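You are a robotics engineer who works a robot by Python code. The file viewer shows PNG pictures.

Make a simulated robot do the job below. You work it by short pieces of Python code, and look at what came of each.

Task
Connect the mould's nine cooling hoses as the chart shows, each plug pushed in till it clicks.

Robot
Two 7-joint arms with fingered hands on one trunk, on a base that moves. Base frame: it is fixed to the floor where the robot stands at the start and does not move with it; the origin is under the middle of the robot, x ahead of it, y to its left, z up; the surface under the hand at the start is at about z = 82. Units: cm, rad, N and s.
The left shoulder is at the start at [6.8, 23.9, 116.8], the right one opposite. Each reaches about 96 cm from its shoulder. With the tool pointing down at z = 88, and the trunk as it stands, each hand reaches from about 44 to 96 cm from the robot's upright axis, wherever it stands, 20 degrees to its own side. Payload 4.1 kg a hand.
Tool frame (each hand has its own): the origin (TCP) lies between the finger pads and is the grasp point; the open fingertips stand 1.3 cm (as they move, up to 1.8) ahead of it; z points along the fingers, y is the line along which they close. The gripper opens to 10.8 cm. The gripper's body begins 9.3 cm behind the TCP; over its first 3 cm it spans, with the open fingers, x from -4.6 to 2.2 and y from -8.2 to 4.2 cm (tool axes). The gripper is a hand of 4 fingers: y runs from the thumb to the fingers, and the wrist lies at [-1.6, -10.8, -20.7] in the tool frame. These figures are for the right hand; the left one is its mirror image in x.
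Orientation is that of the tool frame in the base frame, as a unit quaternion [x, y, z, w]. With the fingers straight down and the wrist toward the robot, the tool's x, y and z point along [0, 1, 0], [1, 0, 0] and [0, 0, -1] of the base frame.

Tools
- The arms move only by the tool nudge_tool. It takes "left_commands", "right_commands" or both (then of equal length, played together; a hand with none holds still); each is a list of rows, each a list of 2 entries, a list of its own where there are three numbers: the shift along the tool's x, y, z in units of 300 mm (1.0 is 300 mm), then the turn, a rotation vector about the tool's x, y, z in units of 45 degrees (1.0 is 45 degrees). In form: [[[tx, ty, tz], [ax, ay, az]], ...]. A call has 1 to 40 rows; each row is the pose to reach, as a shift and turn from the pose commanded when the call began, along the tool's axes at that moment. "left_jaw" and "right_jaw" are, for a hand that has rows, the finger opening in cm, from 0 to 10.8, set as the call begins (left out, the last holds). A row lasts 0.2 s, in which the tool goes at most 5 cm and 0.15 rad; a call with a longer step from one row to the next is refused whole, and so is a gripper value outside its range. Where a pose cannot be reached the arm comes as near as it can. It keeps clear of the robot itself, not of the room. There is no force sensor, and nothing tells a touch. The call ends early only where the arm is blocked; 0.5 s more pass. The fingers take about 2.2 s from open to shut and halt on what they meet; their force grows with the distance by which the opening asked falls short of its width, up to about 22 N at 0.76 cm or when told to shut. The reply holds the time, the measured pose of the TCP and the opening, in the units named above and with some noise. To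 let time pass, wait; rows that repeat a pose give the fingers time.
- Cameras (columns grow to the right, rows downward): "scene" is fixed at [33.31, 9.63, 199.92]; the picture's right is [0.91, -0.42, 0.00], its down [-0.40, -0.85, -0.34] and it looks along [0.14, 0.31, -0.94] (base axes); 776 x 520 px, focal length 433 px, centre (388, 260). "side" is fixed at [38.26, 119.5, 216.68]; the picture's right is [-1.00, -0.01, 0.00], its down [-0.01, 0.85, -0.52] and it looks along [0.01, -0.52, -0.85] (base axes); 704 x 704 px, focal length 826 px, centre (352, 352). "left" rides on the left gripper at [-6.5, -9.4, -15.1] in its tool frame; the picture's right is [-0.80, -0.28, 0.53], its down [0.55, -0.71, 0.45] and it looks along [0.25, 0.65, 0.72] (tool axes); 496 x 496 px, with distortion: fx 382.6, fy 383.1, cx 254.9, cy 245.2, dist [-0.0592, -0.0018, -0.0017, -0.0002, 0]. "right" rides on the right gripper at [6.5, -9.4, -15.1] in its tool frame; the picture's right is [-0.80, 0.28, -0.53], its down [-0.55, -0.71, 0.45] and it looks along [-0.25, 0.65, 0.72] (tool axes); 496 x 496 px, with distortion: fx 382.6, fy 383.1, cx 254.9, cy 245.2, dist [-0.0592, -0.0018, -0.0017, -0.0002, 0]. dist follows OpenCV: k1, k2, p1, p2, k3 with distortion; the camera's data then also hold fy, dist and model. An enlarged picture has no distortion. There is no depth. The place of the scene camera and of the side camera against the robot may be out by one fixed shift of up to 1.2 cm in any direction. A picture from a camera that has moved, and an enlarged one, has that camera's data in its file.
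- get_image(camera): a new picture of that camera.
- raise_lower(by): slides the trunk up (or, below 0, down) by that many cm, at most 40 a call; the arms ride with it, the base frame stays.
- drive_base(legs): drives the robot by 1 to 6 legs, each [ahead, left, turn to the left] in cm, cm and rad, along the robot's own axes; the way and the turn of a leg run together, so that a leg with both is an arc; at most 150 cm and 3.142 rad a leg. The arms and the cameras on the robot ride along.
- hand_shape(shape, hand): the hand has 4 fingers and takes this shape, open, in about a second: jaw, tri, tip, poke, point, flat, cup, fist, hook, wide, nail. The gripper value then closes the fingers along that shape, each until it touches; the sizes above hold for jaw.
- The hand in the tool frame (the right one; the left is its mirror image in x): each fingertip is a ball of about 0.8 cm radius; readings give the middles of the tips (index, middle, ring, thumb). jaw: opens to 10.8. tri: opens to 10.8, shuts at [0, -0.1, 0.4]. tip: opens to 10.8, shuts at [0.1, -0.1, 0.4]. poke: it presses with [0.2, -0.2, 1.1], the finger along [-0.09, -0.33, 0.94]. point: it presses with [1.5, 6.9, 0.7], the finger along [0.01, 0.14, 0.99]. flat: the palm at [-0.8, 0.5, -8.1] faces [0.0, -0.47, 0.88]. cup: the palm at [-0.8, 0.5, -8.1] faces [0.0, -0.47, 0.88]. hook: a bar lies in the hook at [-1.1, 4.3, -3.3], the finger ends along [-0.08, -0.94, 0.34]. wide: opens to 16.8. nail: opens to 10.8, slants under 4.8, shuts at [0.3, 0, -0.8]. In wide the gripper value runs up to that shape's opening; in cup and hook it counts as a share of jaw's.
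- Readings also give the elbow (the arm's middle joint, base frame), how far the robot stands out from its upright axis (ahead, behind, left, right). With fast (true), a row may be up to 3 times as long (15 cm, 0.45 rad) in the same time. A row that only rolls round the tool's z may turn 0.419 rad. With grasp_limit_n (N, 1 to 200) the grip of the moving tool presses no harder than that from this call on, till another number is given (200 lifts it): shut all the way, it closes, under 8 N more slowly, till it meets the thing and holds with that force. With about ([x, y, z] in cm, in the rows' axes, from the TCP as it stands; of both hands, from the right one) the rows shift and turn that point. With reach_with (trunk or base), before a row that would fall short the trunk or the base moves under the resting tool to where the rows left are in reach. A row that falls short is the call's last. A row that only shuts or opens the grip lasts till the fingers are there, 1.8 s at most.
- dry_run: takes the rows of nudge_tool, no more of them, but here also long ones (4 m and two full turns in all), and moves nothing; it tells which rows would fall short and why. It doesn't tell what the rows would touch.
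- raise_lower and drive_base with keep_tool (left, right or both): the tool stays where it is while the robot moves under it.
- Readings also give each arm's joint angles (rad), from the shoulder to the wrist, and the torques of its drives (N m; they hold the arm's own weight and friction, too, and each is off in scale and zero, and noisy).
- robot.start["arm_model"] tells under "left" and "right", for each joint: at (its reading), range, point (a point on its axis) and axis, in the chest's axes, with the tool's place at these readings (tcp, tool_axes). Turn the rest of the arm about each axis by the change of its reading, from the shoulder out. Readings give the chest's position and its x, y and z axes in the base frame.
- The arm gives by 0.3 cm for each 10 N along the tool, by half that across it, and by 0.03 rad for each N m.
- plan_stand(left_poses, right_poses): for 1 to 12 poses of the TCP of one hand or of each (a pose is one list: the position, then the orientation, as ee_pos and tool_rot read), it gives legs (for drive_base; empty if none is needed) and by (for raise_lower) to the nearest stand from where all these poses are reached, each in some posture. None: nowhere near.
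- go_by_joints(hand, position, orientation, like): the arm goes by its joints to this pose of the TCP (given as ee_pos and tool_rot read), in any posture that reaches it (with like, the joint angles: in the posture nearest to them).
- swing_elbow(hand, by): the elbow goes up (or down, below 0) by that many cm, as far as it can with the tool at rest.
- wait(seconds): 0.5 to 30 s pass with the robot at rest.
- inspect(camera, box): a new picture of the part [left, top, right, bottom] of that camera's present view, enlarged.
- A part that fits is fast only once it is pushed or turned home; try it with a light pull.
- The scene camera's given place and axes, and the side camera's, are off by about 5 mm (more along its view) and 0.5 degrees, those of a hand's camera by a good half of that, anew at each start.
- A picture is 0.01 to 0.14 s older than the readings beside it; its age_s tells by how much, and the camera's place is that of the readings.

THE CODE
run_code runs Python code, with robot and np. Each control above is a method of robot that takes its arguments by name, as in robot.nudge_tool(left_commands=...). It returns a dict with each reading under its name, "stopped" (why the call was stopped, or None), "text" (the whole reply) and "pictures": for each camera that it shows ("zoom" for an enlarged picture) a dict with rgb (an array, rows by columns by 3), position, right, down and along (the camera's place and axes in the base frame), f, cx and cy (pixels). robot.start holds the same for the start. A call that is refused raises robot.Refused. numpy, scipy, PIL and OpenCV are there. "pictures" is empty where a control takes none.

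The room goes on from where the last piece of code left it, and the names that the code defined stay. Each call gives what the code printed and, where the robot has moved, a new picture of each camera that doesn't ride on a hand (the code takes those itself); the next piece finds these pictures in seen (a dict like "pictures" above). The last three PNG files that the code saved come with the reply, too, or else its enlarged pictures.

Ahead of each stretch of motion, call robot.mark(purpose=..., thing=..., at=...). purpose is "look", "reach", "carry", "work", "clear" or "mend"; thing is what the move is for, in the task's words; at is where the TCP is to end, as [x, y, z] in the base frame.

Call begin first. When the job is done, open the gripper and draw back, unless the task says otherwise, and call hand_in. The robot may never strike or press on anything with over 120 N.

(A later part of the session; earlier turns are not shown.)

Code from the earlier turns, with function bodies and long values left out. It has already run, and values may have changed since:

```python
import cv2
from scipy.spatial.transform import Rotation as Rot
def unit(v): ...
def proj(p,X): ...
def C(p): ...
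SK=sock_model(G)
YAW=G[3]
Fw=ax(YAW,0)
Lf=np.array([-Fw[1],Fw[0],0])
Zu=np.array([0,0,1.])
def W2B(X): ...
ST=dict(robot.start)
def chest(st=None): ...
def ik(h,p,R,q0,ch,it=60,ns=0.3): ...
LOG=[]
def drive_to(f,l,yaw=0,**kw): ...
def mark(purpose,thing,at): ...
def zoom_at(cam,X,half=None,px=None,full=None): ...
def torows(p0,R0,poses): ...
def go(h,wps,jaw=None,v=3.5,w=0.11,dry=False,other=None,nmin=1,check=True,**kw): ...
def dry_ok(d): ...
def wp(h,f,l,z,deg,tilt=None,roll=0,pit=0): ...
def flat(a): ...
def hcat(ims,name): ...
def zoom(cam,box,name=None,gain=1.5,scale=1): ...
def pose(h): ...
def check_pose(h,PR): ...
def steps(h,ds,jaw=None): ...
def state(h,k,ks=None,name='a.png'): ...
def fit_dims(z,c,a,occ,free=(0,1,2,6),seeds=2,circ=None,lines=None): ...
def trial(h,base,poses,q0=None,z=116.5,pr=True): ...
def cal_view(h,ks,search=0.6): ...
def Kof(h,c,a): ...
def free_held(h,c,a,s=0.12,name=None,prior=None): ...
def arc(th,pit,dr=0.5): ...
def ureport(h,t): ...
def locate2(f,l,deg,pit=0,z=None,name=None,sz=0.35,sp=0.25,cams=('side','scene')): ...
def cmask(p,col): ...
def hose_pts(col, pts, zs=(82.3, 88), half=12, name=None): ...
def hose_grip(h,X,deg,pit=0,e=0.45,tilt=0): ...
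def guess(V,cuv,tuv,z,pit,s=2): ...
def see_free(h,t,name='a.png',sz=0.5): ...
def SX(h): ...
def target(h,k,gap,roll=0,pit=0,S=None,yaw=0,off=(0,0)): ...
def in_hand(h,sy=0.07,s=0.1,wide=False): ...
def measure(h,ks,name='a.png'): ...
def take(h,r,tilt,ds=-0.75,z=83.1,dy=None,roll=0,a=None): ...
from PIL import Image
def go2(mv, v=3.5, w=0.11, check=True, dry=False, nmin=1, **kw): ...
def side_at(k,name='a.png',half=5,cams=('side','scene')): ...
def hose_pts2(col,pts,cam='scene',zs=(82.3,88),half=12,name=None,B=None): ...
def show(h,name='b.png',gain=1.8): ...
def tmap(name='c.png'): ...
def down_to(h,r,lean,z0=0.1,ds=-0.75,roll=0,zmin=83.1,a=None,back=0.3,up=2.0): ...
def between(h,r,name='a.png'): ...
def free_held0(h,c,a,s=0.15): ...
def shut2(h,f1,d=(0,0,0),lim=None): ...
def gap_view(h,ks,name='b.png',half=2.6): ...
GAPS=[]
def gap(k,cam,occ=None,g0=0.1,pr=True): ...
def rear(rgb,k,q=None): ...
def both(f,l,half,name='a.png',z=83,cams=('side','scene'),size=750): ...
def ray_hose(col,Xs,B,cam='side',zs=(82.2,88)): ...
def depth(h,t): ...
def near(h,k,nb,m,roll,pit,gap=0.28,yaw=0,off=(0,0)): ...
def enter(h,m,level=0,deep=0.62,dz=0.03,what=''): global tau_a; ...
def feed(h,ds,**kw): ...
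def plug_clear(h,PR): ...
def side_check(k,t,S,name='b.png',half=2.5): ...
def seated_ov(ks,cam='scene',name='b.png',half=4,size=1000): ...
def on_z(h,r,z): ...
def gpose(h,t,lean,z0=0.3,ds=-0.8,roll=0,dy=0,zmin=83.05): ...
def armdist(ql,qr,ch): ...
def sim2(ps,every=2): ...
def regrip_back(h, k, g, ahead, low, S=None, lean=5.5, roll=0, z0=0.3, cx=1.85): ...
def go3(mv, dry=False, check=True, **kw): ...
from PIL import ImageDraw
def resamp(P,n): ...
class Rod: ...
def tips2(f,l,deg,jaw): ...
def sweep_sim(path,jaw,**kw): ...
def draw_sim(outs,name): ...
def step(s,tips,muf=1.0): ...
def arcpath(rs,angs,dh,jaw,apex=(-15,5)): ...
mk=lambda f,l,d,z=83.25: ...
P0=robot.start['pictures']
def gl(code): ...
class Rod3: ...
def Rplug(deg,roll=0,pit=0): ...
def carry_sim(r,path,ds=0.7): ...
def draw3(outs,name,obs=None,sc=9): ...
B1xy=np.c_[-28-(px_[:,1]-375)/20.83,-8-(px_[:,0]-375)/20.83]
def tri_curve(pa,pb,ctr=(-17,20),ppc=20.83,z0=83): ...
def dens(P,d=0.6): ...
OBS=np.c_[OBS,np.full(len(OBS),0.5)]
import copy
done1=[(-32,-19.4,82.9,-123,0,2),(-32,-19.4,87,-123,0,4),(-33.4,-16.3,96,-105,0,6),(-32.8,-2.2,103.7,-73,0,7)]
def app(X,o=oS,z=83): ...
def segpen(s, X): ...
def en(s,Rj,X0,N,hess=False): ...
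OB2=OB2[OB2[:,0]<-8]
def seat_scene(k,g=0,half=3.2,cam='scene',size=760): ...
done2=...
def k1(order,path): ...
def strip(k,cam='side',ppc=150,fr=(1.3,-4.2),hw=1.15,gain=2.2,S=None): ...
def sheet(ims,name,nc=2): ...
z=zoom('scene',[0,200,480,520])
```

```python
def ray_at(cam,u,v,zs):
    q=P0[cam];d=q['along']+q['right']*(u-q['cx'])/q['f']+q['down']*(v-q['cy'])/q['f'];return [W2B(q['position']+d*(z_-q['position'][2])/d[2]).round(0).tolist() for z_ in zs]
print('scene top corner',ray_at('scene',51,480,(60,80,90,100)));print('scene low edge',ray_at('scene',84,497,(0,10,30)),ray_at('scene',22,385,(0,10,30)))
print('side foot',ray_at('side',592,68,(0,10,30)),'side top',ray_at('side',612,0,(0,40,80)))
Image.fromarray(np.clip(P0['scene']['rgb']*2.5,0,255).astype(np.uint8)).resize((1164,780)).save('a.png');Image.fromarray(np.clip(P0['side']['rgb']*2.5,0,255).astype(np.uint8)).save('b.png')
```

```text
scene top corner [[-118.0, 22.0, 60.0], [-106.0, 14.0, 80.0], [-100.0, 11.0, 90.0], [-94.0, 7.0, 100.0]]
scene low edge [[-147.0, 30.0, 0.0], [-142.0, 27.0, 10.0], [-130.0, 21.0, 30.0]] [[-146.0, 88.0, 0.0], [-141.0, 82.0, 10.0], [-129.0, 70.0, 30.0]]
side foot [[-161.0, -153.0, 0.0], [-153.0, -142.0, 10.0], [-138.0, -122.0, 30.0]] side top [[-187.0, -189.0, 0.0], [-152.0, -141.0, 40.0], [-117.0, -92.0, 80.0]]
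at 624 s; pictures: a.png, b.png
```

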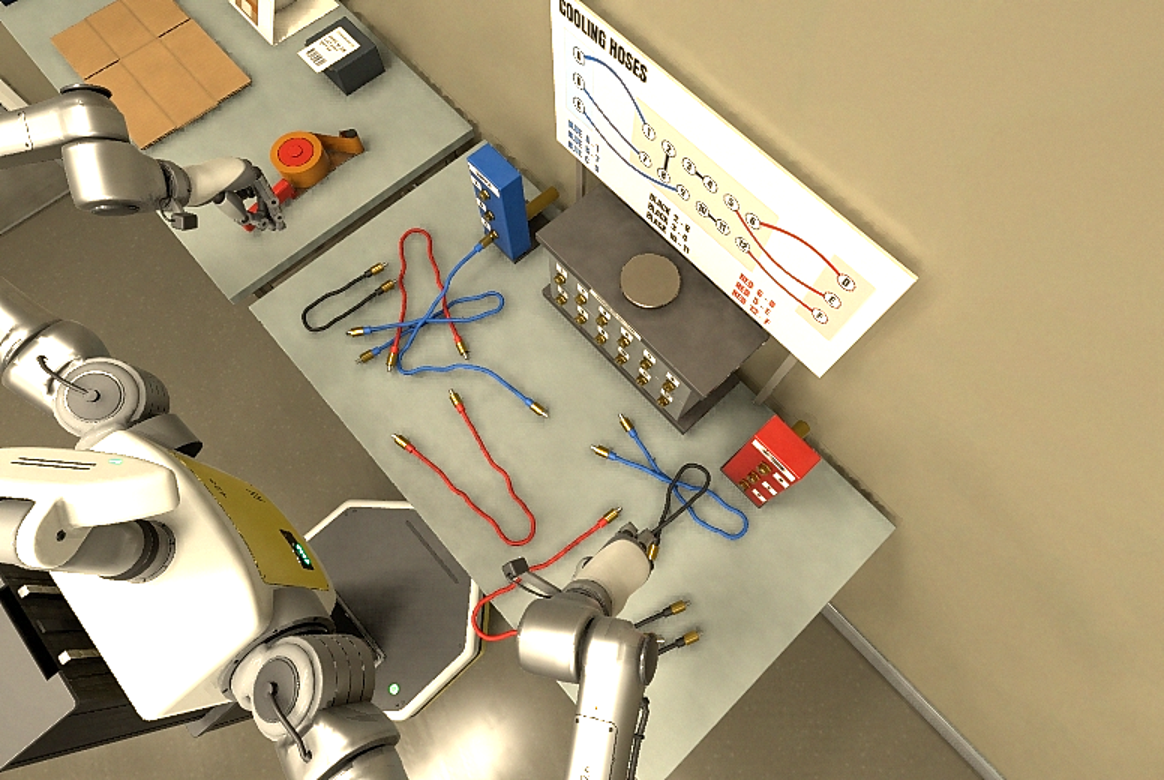

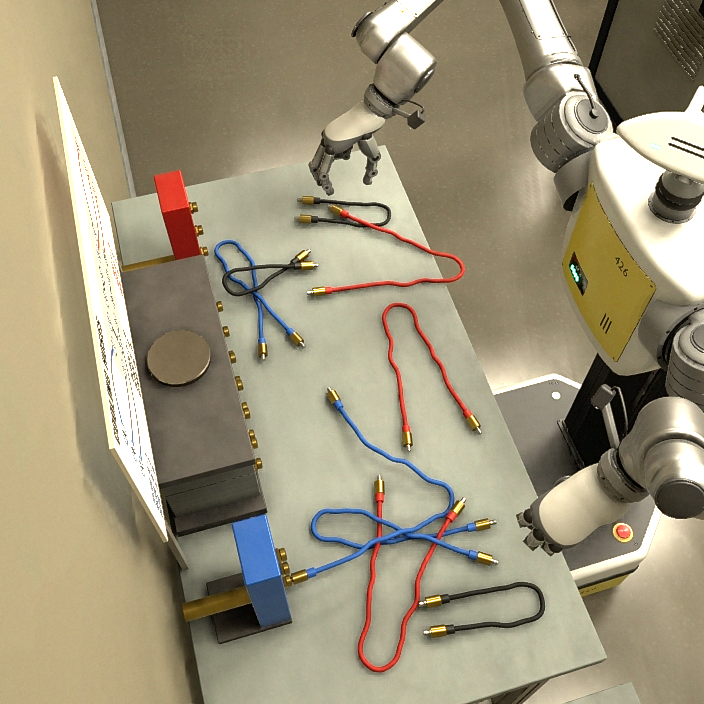

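```python
h='left';p,R=pose(h)
W=[wp(h,-4.2,42,91.5,0,tilt=3,roll=-70),wp(h,-5,44,98,0,tilt=3,roll=-52),wp(h,-7,42,105.5,-5,tilt=4,roll=-28)]
mark('clear','plug in socket C',W[-1][0]);go(h,W,v=4,w=0.135)
mark('reach','second plug of the blue hose A-1',W[-1][0]-Fw*7.2)
drive_to(-78,5);BASE=tuple(W2B(np.r_[ST['robot x, y, heading'][:2],0])[:2])
tα=locate2(-36.1,13.3,-125,sz=0.1)
G=gpose(h,tα,7,ds=-0.75);PRE=(G[0]-flat(tα['a'])*2.5+Zu*4.3,G[1])
W=[wp(h,-19,30,105,-35,roll=-14),wp(h,-26,20,98,-80,roll=-5),PRE]
ps=go2({h:(W,2.8,0)},v=4.5,w=0.135,dry=True);sim2(ps,2)
print([plug_clear(h,P_) for P_ in ps[h]])
```

```text
left n=9 at [ -6.858  41.817 105.682] err [ 0.142 -0.183  0.182] rot [-0.001  0.001 -0.002] w 2.87
base [-78.066   4.607   0.   ] -0.0043072471282087355
[-36.129  13.329  82.88 ] hd -125.2 pitch -0.5 inl 129 [80, 94]
18 rows: every row is in reach
left fingertips at the last pose, as now bent (base frame): [[21.8, 53.0, 87.2], [22.3, 54.7, 87.0], [20.4, 58.1, 93.1], [17.9, 55.4, 87.2]]
0  left [-14.4  40.7 105.6] e0.00 mg0.67 hand:('supply', 14.1) (63.8, 'wrist', 'cam')
2  left [-16.6  35.  105.4] e0.00 mg0.70 hand:('sA', 14.5) (57.8, 'wrist', 'cam')
4  left [-19.   29.9 105. ] e0.00 mg0.66 hand:('sA', 16.1) (54.4, 'wrist', 'cam')
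6  left [-21.3  25.9 103.6] e0.00 mg0.53 hand:('sA', 18.3) (50.7, 'cam', 'cam')
8  left [-23.6  22.5 100.9] e0.00 mg0.43 hand:('sA', 20.3) (48.3, 'cam', 'cam')
10  left [-26.  20.  98.] e0.00 mg0.33 hand:('bench', 17.7) (48.3, 'cam', 'cam')
12  left [-28.6  18.2  94.9] e0.00 mg0.27 hand:('bench', 14.7) (50.5, 'cam', 'cam')
14  left [-31.3  16.7  91.4] e0.00 mg0.23 hand:('bench', 11.2) (53.8, 'cam', 'cam')
16  left [-33.7  16.   88.2] e0.00 mg0.22 hand:('bench', 8.0) (54.6, 'hand', 'cam')
17  left [-34.2  16.   87.5] e0.00 mg0.22 hand:('bench', 7.4) (54.8, 'hand', 'cam')
[{}, {}, {}, {}, {}, {}, {}, {}, {}, {}, {}, {}, {}, {}, {}, {}, {}, {}]
at 628 s; pictures: scene, side, 1707_zoom.png, 1708_zoom.png
```

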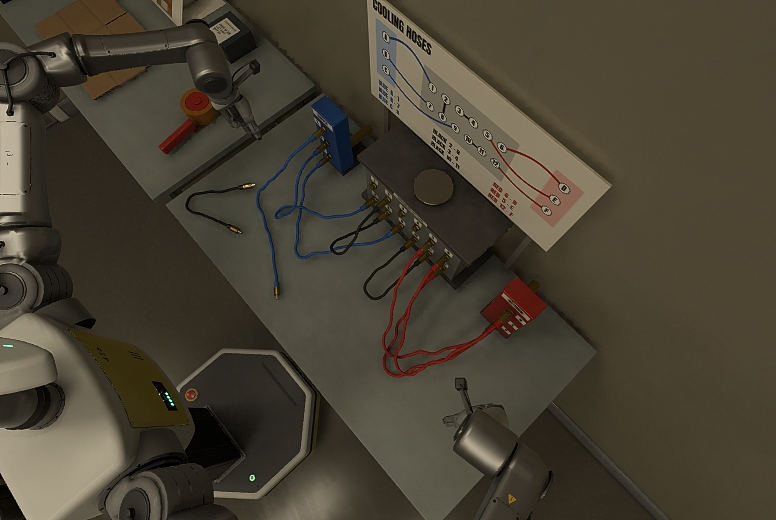

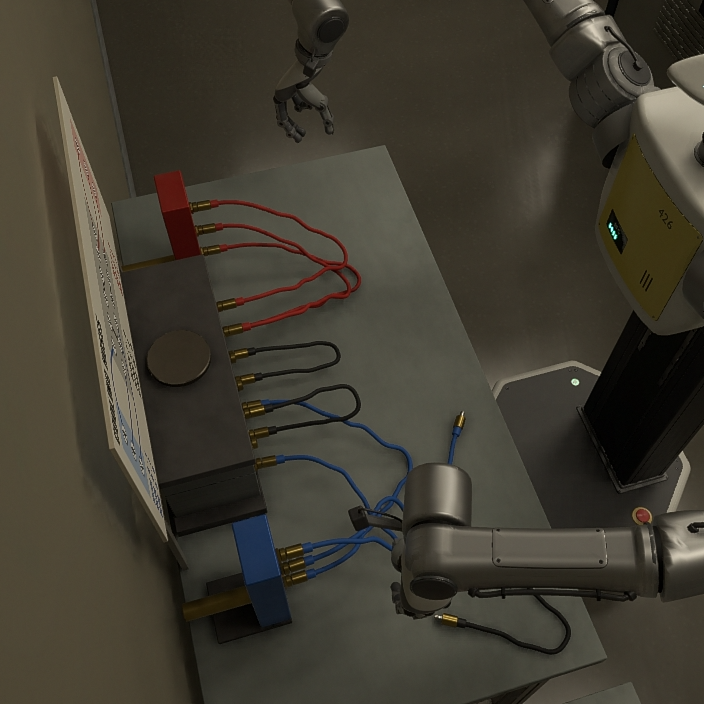

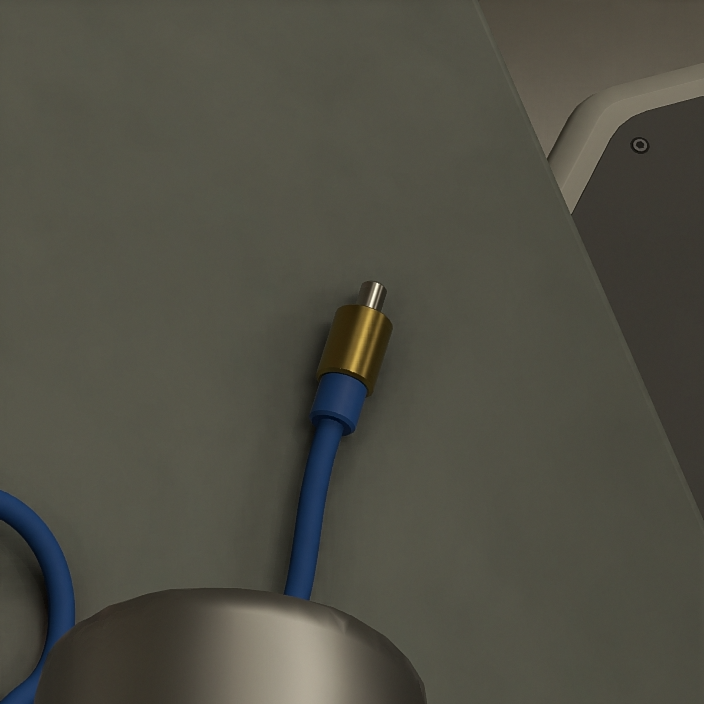

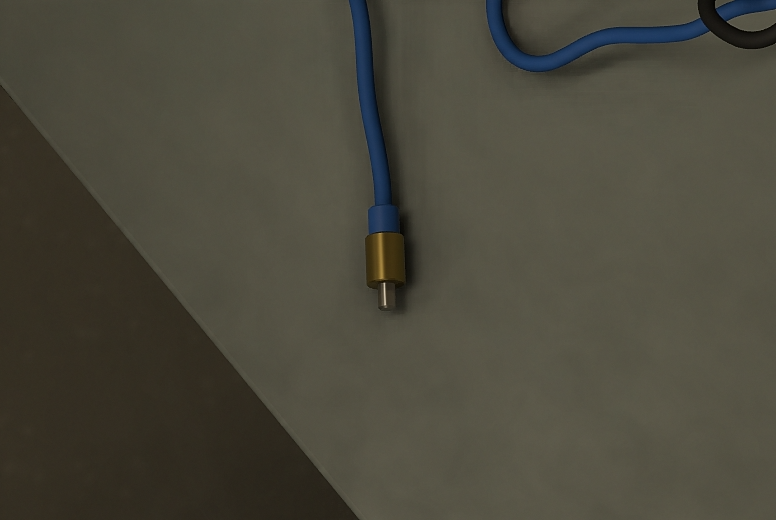

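```python
mark('reach','second plug of the blue hose A-1',G[0])
go2({h:(W,None,0)},v=4.5,w=0.135,check=False)
r=see_free(h,tα,sz=0.1);print(W2B(r['c']),W2B(tα['c']))
```

```text
left n=18 at [-34.202  16.163  87.465] err [-0.051  0.208 -0.02 ] rot [-0.002  0.006 -0.001] w 2.87
  seen q 0.77:  in tool: c [-2.702 -0.082  4.958] tilt 7.5 yaw -0.1 | bench [-36.195  13.525  82.887] hd -125.4 pitch -0.2
[-36.195  13.525  82.887] [-36.129  13.329  82.88 ]
at 632 s; pictures: scene, side, a.png
```

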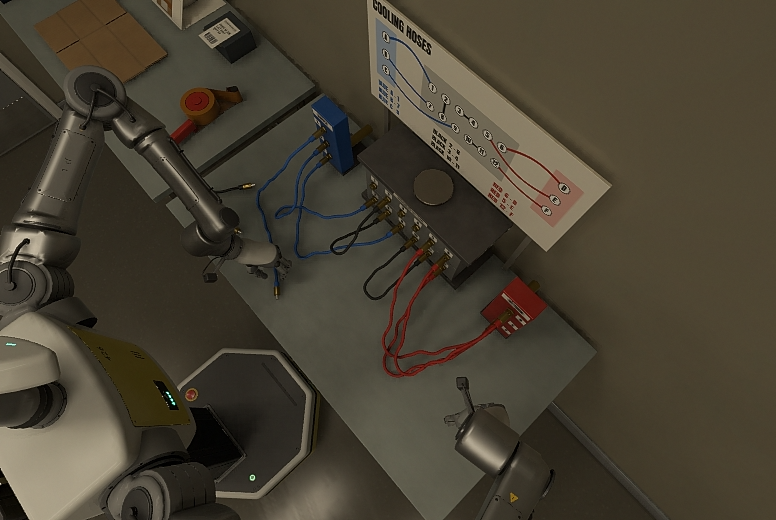

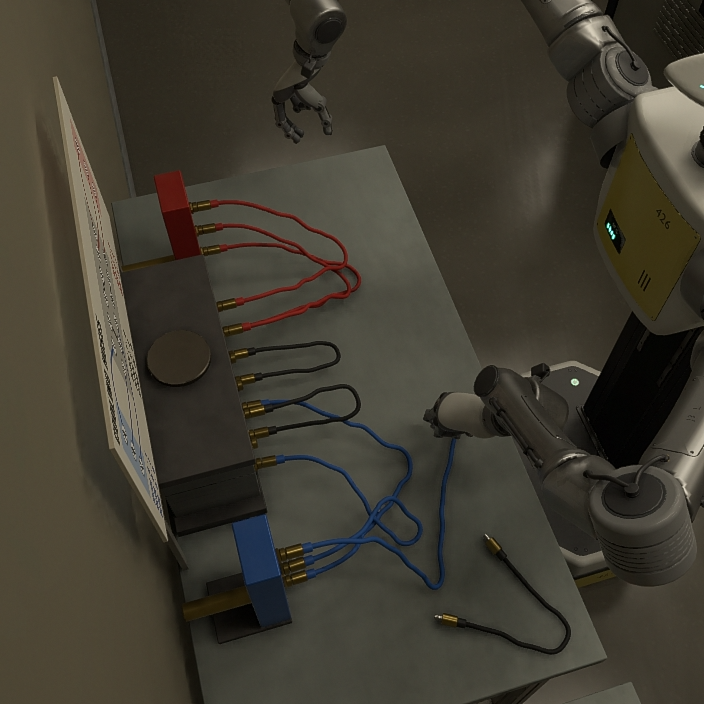

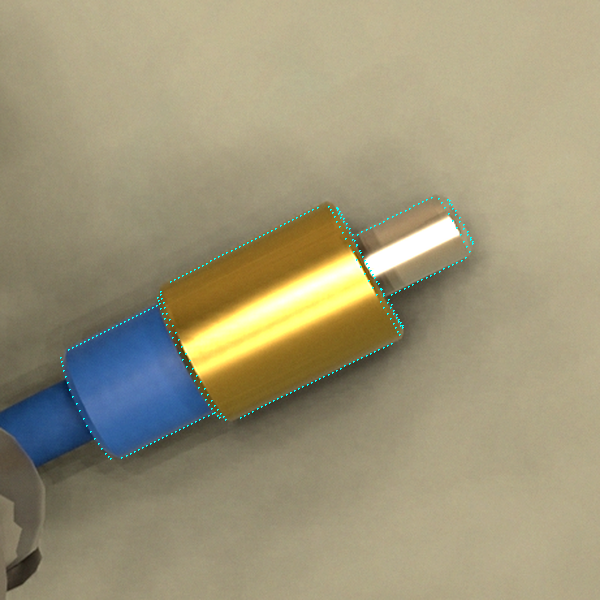

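```python
f1=down_to(h,r,4.5,z0=0.25,ds=-0.62,zmin=82.95,back=0.3,up=1.8);print(f1['H'])
```

```text
left n=5 at [-35.575  13.839  83.403] err [ 0.168 -0.149  0.264] rot [-0.002 -0.007  0.001] w 2.87
  force [-1.4  2.1 -1.3]
  free q 0.78 w 2.87  in tool: c [-0.669 -0.364  0.343] tilt 4.4 yaw -0.5 | bench [-36.27   13.482  83.11 ] hd -125.8 pitch 0.0
  axis at the thumb (y,z) [-0.358  0.292] s -0.67 tips below the axis (index, middle, thumb) [0.007 0.221 0.024] tips y [ 2.2   2.15 -2.15]
(array([-0.669, -0.364,  0.343]), array([-0.997, -0.009,  0.077]))
at 633 s; pictures: scene, side, a.png
```

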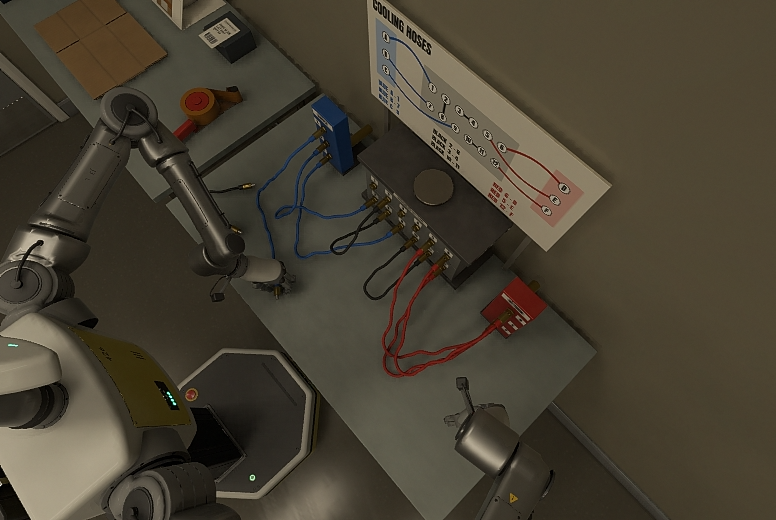

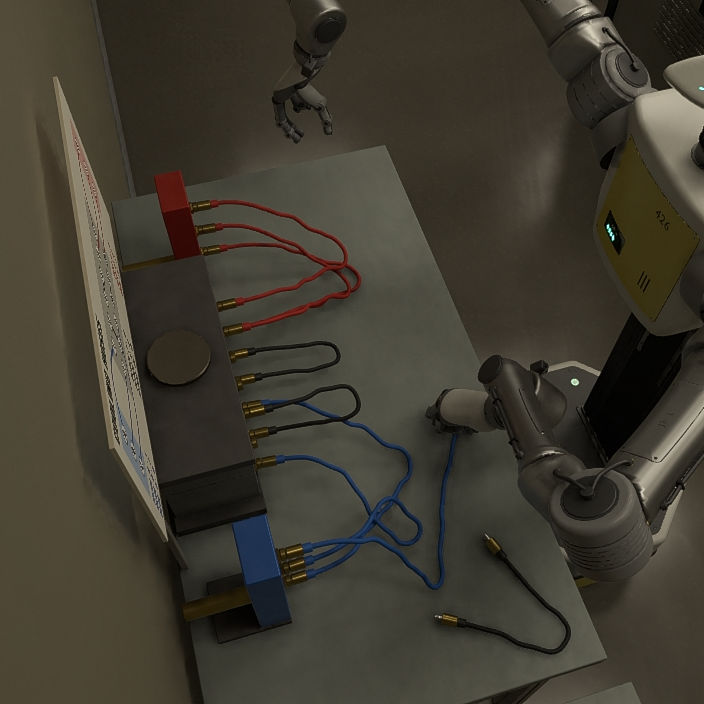

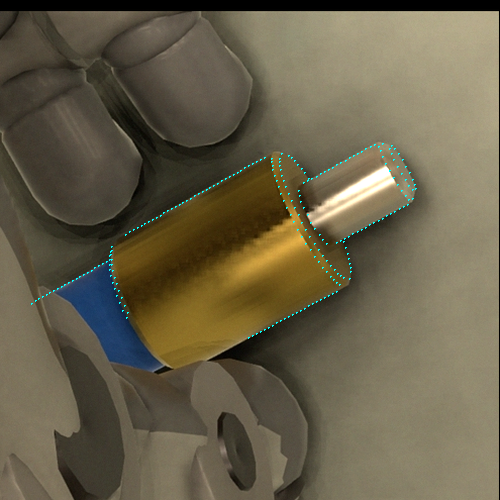

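```python
t=shut2(h,f1,d=(0.03,-0.15,0.1),lim=200)
```

```text
shut: force [-2.7  2.2 -3.7] [[-0.85, 1.49, 0.49], [0.89, 1.36, 0.38], [2.73, -0.71, -6.07], [-0.01, -1.84, 0.3]]
  t 634.9 held q 0.74 K -0.00 w 1.42  in tool: c [-0.7   -0.204  0.384] tilt 3.8 yaw -2.0 | bench [-36.099  13.504  82.981] hd -127.3 pitch 0.3
  tips below the axis [ 0.096  0.103 -0.038]
at 635 s; pictures: scene, side, a.png
```

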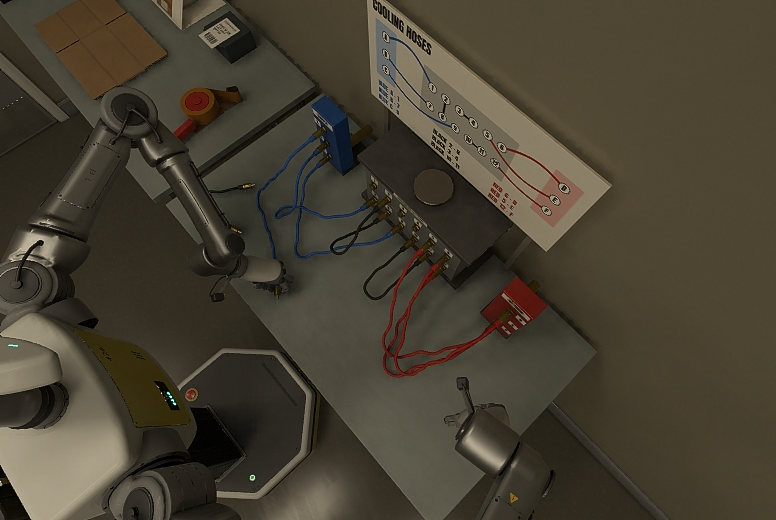

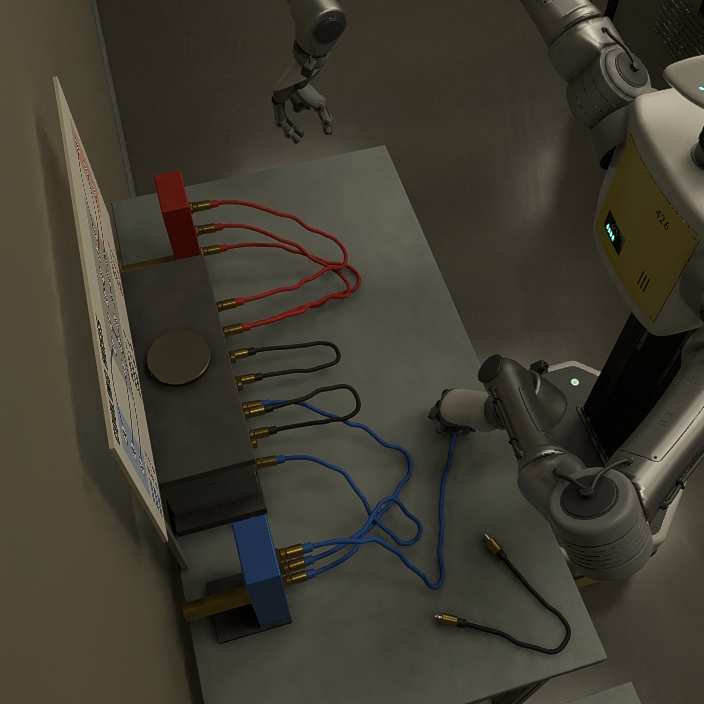

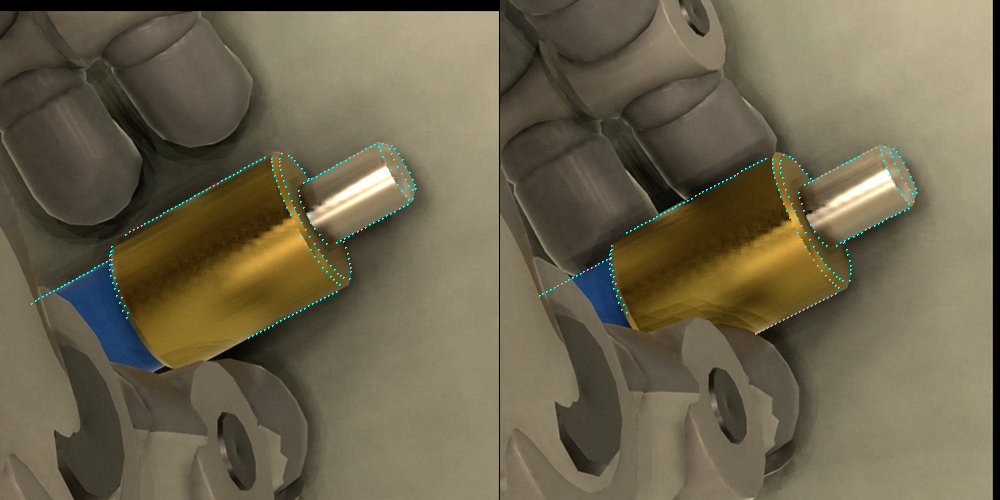

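```python
_en=Rod3.en
def en2(s,Rj,X0,N,hess=False):
    r_=_en(s,Rj,X0,N,hess);pin=getattr(s,'pin',None)
    if pin is None: return r_
    X,Rs=s.fk(Rj);e=X[-1]-pin[0];w=Rot.from_matrix(Rs[-1]@pin[1].T).as_rotvec();kp,kr=200.,20000.;E2=0.5*kp*e@e+0.5*kr*w@w
    if not hess: return r_+E2
    Ax=Rs[1:].transpose(0,2,1);Jp=np.cross(Ax,(X[-1]-X[1:-1])[:,None]).reshape(-1,3);Jr=Ax.reshape(-1,3)
    return r_[0]+E2,r_[1]+kp*Jp@e+kr*Jr@w,r_[2]+kp*Jp@Jp.T+kr*Jr@Jr.T,r_[3]
Rod3.en=en2
def Rfar(deg,roll=0,pit=0): return Rot.from_euler('ZYX',[deg,-pit,-roll],degrees=True).as_matrix()
def second_sim(r,path,ds=0.6):
    X,Rs=r.fk(r.Rj);off=Rfar(*path[0][3:]).T@Rs[-1];off=Rot.from_rotvec([Rot.from_matrix(off).as_rotvec()[0],0,0]).as_matrix();out=[];print('twist',np.degrees(Rot.from_matrix(off).as_rotvec()).round(0))
    for a,b in zip(path[:-1],path[1:]):
        a,b=np.array(a,float),np.array(b,float);n=int(max(np.linalg.norm((b-a)[:3])/ds,np.abs(b-a)[3:].max()/2.0))+1
        for i in range(1,n+1):
            x=a+(b-a)*i/n;R_=Rfar(*x[3:]);r.pin=(x[:3]+R_[:,0]*1.2,R_@off);r.step(r.p,r.R)
        X,Rs=r.fk(r.Rj);out.append(X.copy());Mo=-20000*Rot.from_matrix(Rs[-1]@r.pin[1].T).as_rotvec();print('  moment on the hose (roll,pitch,yaw)',(R_.T@Mo).round(0),'force',(-200*(X[-1]-r.pin[0])).round(0))
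    return out
rB=Rod3(B1xy,EI=9000,mp=25,mu=0.95);carry_sim(rB,done1);rB.obs=OB2;carry_sim(rB,done2);X=rB.X;a=X[-1]-X[-2];c0=X[-1]*.7+X[-2]*.3;print(c0)
p1=[(c0[0],c0[1],82.9,np.degrees(np.arctan2(a[1],a[0])),0,0),(-35,13,88,-120,0,0),(-30,11,96,-92,0,0),(-20,11,102,-48,3,2),(-11,13,100.5,-14,8,3),(-4,13.75,97.5,0,10,4),(-1.2,13.75,97,0,10,1)]
draw3([second_sim(copy.deepcopy(rB),p1)],'a.png',OBS)
p,R=pose(h);roll=10;P=target(h,'1',1.5,roll,3.5,off=(0,0.45))
W=[(p+Zu*3.5,R),wp(h,-30,11.5,96.3,-92,tilt=5),wp(h,-20.5,11.5,102.3,-48,tilt=5,roll=-3),wp(h,-11.8,13.3,100.8,-14,tilt=6,roll=-8),(P[0]-Fw*2+Zu*0.6,P[1]),P]
ps=go2({h:(W,None,0)},v=3.8,w=0.125,dry=True);sim2(ps,3);print([plug_clear(h,P_) for P_ in ps[h][8:]])
```

```text
[-33.426  12.64   82.852]
twist [50.  0.  0.]
  moment on the hose (roll,pitch,yaw) [-14. 175.   4.] force [-15.  -8.  29.]
  moment on the hose (roll,pitch,yaw) [ 41. 426. 254.] force [-21.  -7.  43.]
  moment on the hose (roll,pitch,yaw) [ 99. 533. 608.] force [-30. -10.  51.]
  moment on the hose (roll,pitch,yaw) [110. 372. 773.] force [-32. -20.  45.]
  moment on the hose (roll,pitch,yaw) [ 93. 218. 745.] force [-16. -31.  41.]
  moment on the hose (roll,pitch,yaw) [ 88. 265. 673.] force [ -3. -32.  44.]
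free plug [-1.3 14.  96.8] hd -2 min f -35.5
22 rows: every row is in reach
left fingertips at the last pose, as now bent (base frame): [[49.0, 62.8, 96.6], [47.4, 62.0, 96.5], [45.2, 60.4, 102.9], [49.2, 59.5, 97.2]]
0  left [-35.5  14.   84.8] e0.00 mg0.18 hand:('bench', 4.6) (54.4, 'hand', 'cam')
3  left [-33.8  12.9  92.1] e0.00 mg0.14 hand:('bench', 11.9) (50.2, 'hand', 'cam')
6  left [-29.5  11.5  96.8] e0.00 mg0.26 hand:('bench', 16.6) (42.9, 'cam', 'cam')
9  left [-25.3  11.5 100.5] e0.00 mg0.43 hand:('bench', 20.3) (37.3, 'cam', 'cam')
12  left [-20.6  11.5 102.3] e0.00 mg0.41 hand:('plate', 17.7) (34.2, 'cam', 'cam')
15  left [-15.7  12.4 101.7] e0.00 mg0.34 hand:('plate', 13.3) (35.7, 'fore', 'cam')
18  left [-10.1  13.6 100. ] e0.00 mg0.31 hand:('plate', 8.4) (33.1, 'wrist', 'cam')
21  left [-4.6 14.  97.5] e0.00 mg0.33 hand:('s1', 3.6) (33.4, 'wrist', 'cam')
[{}, {}, {}, {}, {}, {}, {}, {}, {}, {}, {}, {}, {'p2': 2.4, 'h2': 2.3}, {'p2': 1.9, 'h2': 2.2}]
at 635 s; pictures: scene, side, a.png
```

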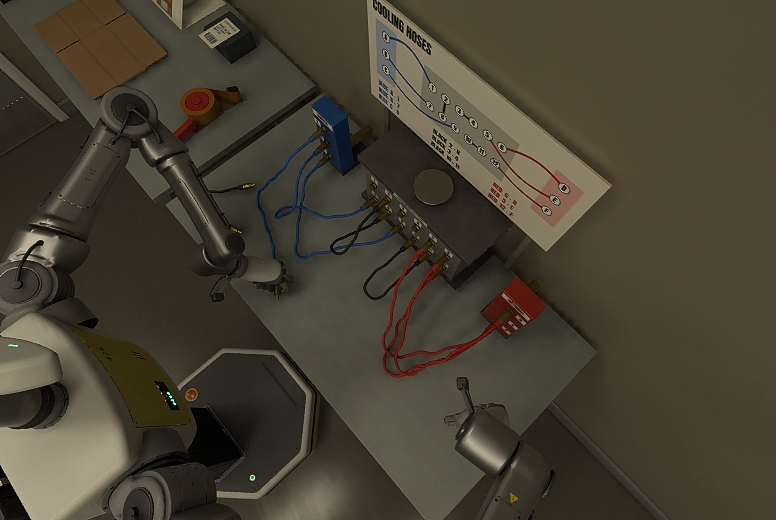

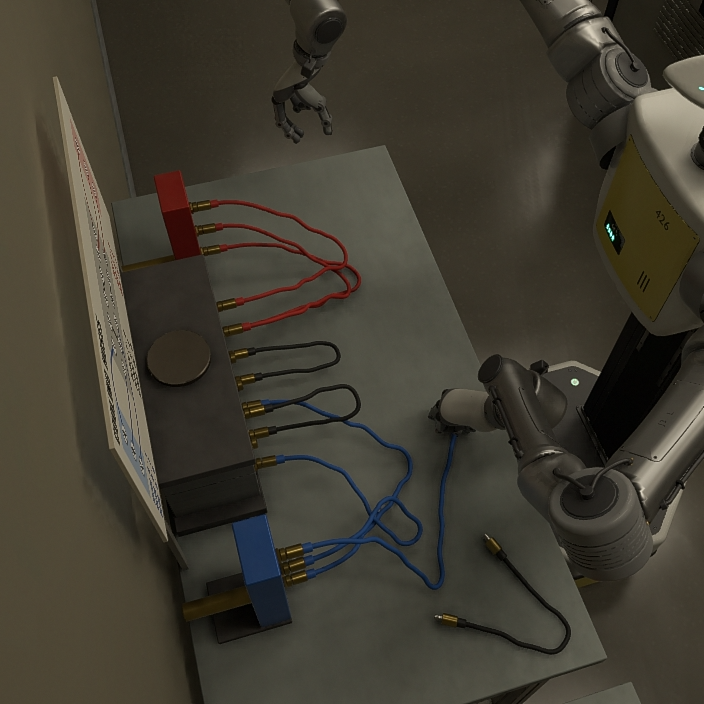

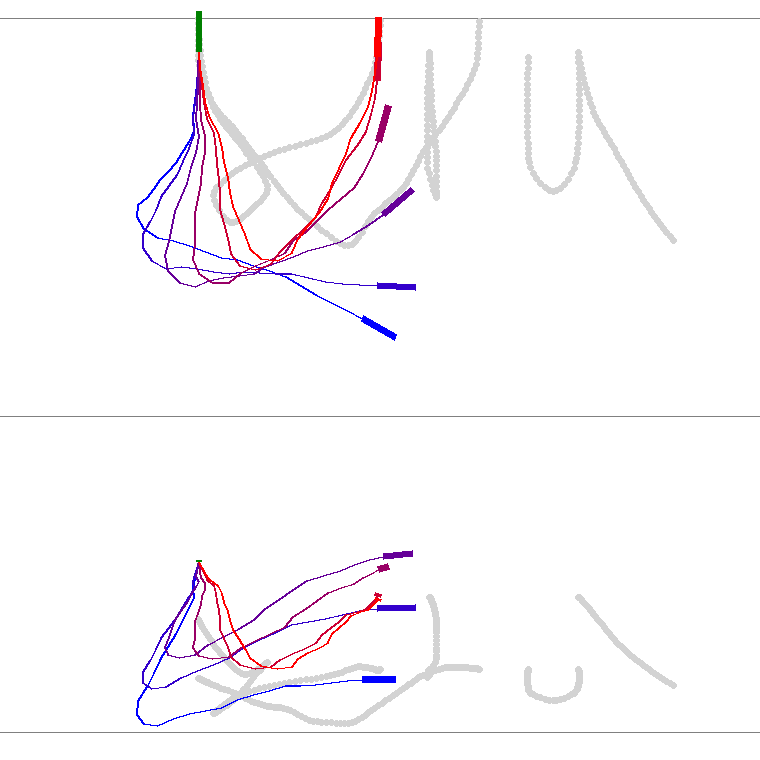

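```python
mark('carry','second plug of the blue hose A-1 to socket 1',P[0])
W[0]=(p+Zu*2.5,R);W.insert(1,wp(h,-34.3,13.2,89.5,-119,tilt=5))
go(h,W,v=3.5,w=0.125)
m=measure(h,['1','2']);depth(h,m['t']);show(h)
```

```text
left n=22 at [-4.959 14.002 97.114] err [-0.316  0.005 -0.416] rot [-0.004 -0.002 -0.004] w 1.09
  sock ['1', '2'] d(f,l,z) [ 0.071 -0.113  0.042]  q 0.79
  t 639.8 held q 0.78 K 0.01 w 1.09  in tool: c [-0.745 -0.148  0.35 ] tilt 3.3 yaw -3.8 | bench [-4.174 13.826 96.888] hd -1.9 pitch 4.3
  pin tip from the mouth: f -1.85 l 0.10 z 0.06 | yaw -1.9 pitch 4.3
  tips below the axis [ 0.056  0.125 -0.019] [[-0.99, 1.3, 0.42], [0.89, 1.36, 0.38], [-0.04, -1.46, 0.29]]
at 640 s; pictures: scene, side, a.png, b.png
```

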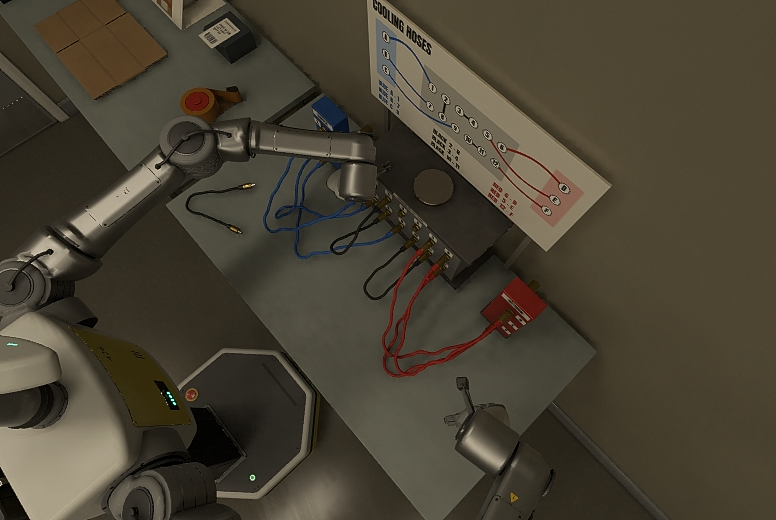

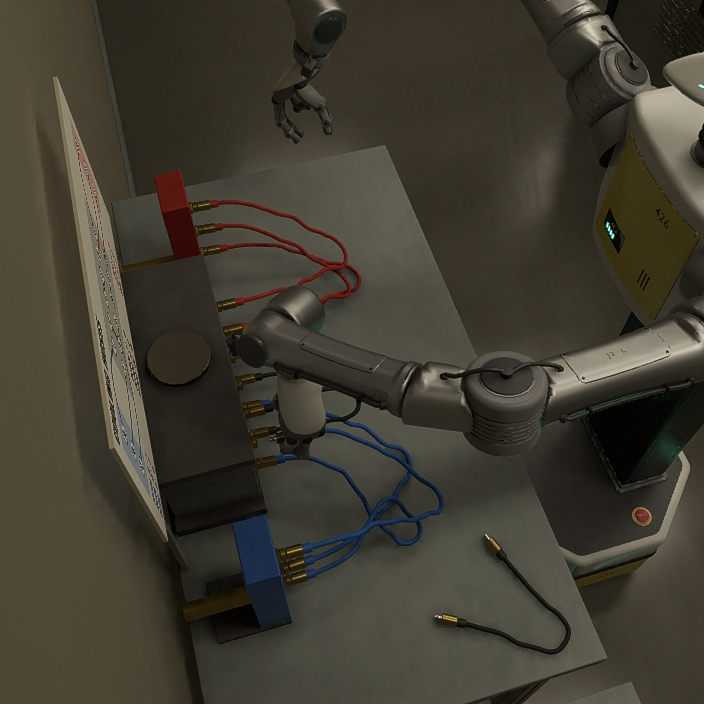

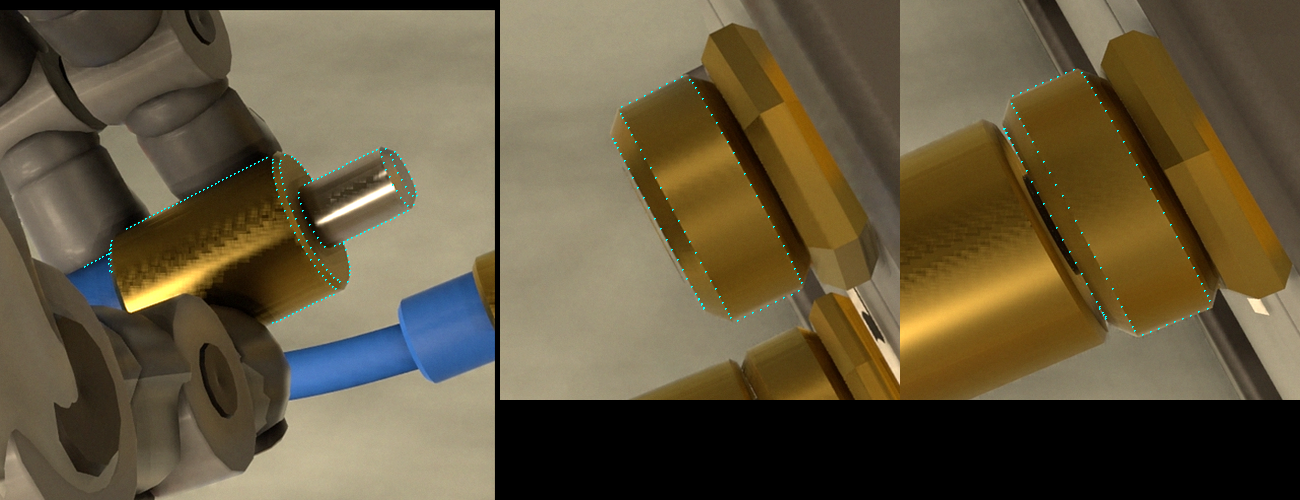

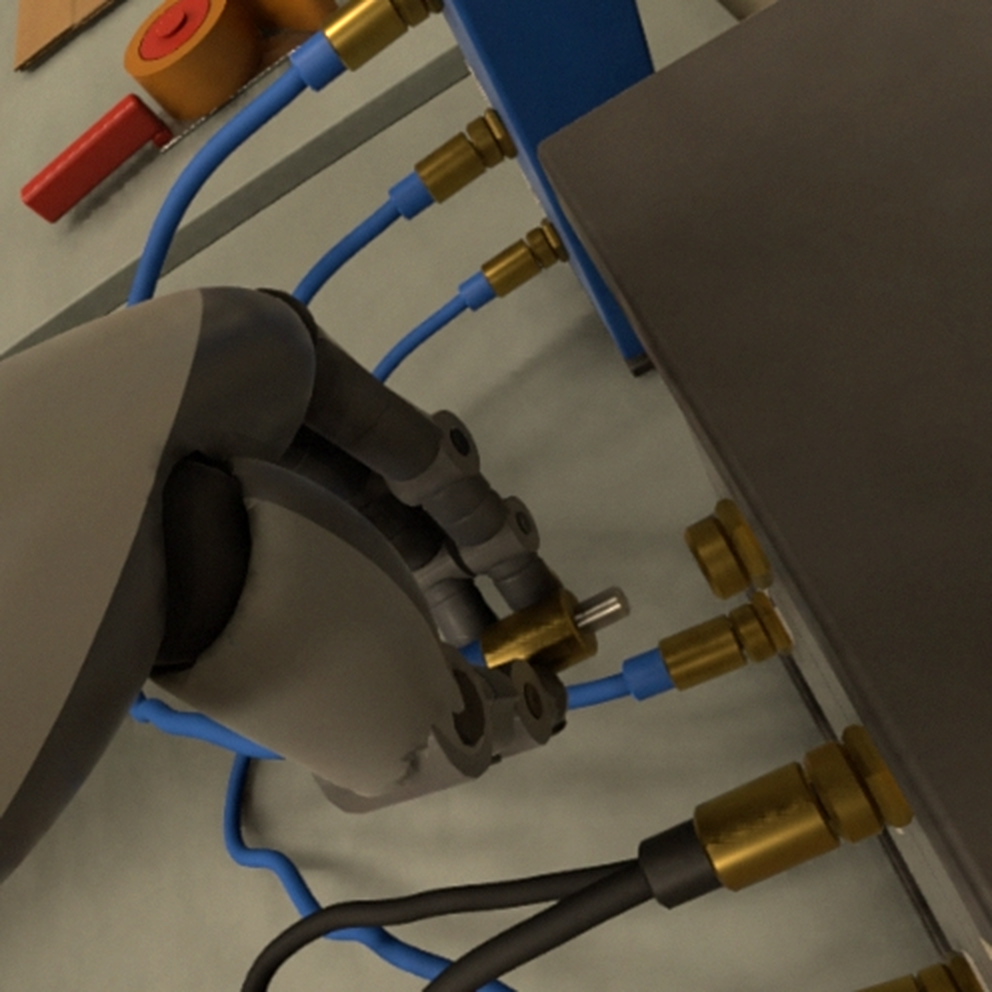

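```python
Pe=target(h,'1',-2.3,roll,0.5,S=m['S']);d=robot.dry_run(left_commands=torows(*pose(h),[Pe]));print(d['text'][:200],ST['left_joint angles'],chest()[0] if isinstance(chest(),tuple) else '')
print(ik(h,*Pe,np.array(ST[h+'_joint angles']),chest(),30,ns=0.0)[:3])
check_pose(h,target(h,'1',-1.2,roll,1,S=m['S']))
if dry_ok(d): m=near(h,'1','2',m,roll,3.5)
```

```text
every row is in reach
left fingertips at the last pose, as now bent (base frame): [[53.1, 63.7, 96.8], [51.3, 63.0, 96.7], [49.5, 61.8, 104.3], [53.1, 60.9, 97.3]] [1.59, 0.487, -1.524, 0.969, -1.768, 1.679, -0.714] [-18.09  31.33 122.22]
(array([ 1.597,  0.313, -1.522,  0.528, -1.756,  1.688, -0.977]), np.float64(1.7477562121247654e-15), 0.319358568586505)
  pose check: err 0.000 margin 0.31 wrist:plate 11.4 fore:plate 11.3 elbow:supply 21.4 j7:plate 5.9 cam:ring 7.7 hand:plate 1.1
left n=2 at [-3.32  13.742 97.167] err [ 0.072 -0.057  0.063] rot [ 0.004 -0.002 -0.001] w 1.07
  sock ['1', '2'] d(f,l,z) [ 0.107 -0.093 -0.009]  q 0.48
  t 640.8 held q 0.79 K 0.01 w 1.07  in tool: c [-0.738 -0.149  0.376] tilt 3.2 yaw -4.1 | bench [-2.535 13.588 96.906] hd -0.3 pitch 3.9
  pin tip from the mouth: f -0.25 l -0.10 z 0.11 | yaw -0.3 pitch 3.9
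  tips below the axis [ 0.029  0.095 -0.047] [[-0.99, 1.3, 0.42], [0.89, 1.36, 0.38], [-0.04, -1.46, 0.29]]
at 641 s; pictures: scene, side, a.png
```

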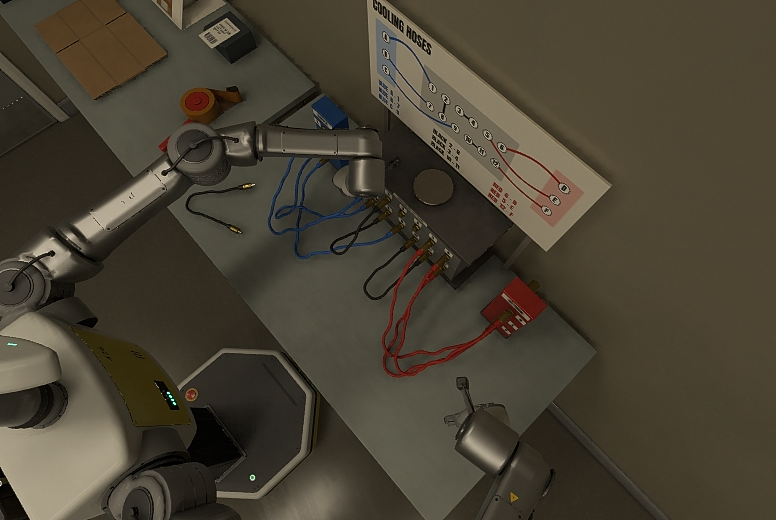

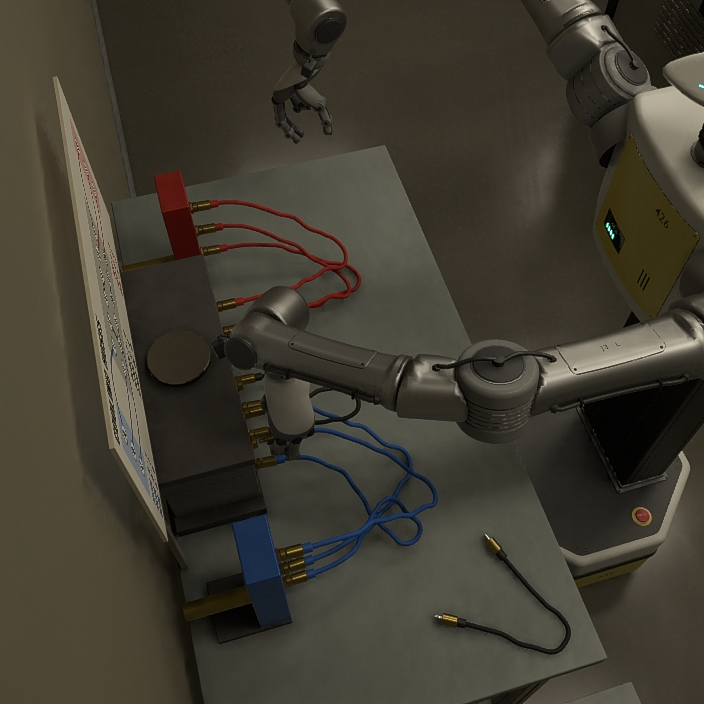

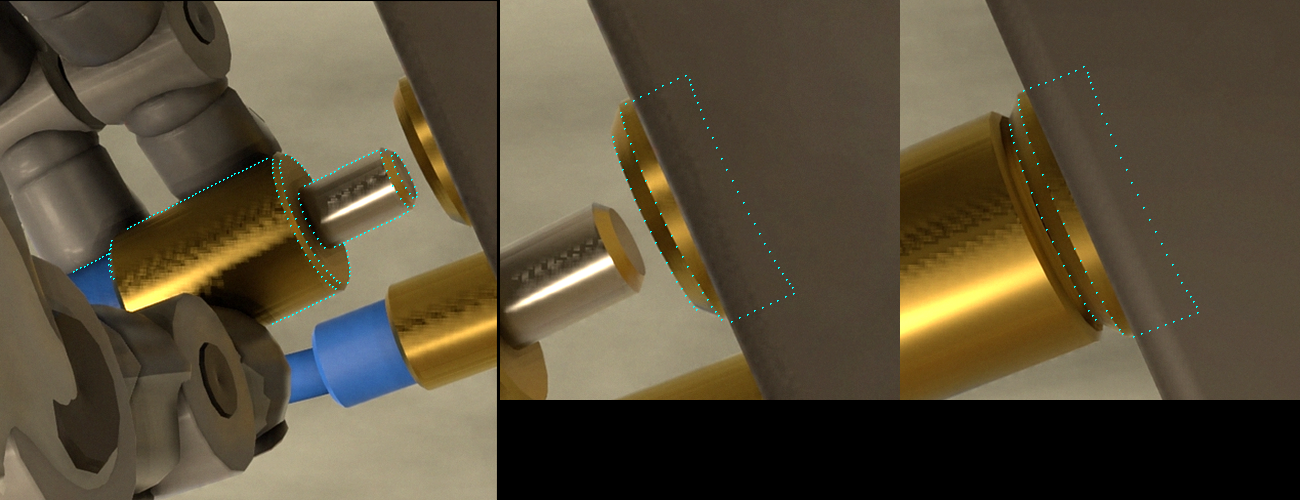

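```python
def pin_check(k,tip,A_,name='a.png',half=2.2):
    ims=[];S=SK[k];tp=S+Fw*tip[0]+Lf*tip[1]+Zu*tip[2];u_=unit(np.cross(A_,Zu));v_=np.cross(u_,A_)
    for cam in('side','scene'):
        z=zoom_at(cam,S-Fw*0.3,half=half+0.4);q=C(z);uv=proj(q,S-Fw*0.3);pp=half*q['f']/((S-q['position'])@q['along']);o0=uv-pp
        im=Image.fromarray(np.clip(z['rgb']*2.2,0,255).astype(np.uint8)).transform((750,750),Image.EXTENT,(o0[0],o0[1],o0[0]+2*pp,o0[1]+2*pp),Image.BICUBIC);d=ImageDraw.Draw(im);T_=lambda X:(proj(q,X)-o0)*375/pp
        for c0,rr,col,e1,e2 in((S,0.42,'cyan',Lf,Zu),(S+Fw*0.17,0.95,'cyan',Lf,Zu),(tp-A_*0.1,0.4,'red',u_,v_),(tp-A_*1.26,0.9,'red',u_,v_)):
            for a in np.linspace(0,6.283,30,endpoint=False): x,y=T_(c0+rr*(e1*np.cos(a)+e2*np.sin(a)));d.ellipse([x-1.3,y-1.3,x+1.3,y+1.3],fill=col)
        print(cam,'px per cm f,l,z',[(T_(tp+e)-T_(tp)).round(0).tolist() for e in(Fw,Lf,Zu)]);ims.append(im)
    hcat(ims,name)
m['tip']=np.array([-0.23,-0.09,0.08]);pin_check('1',m['tip'],m['t']['a'])
```

```text
side px per cm f,l,z [[-167.0, 43.0], [38.0, 149.0], [-16.0, -74.0]]
scene px per cm f,l,z [[127.0, -102.0], [-113.0, -112.0], [-6.0, -84.0]]
at 641 s; pictures: a.png
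```

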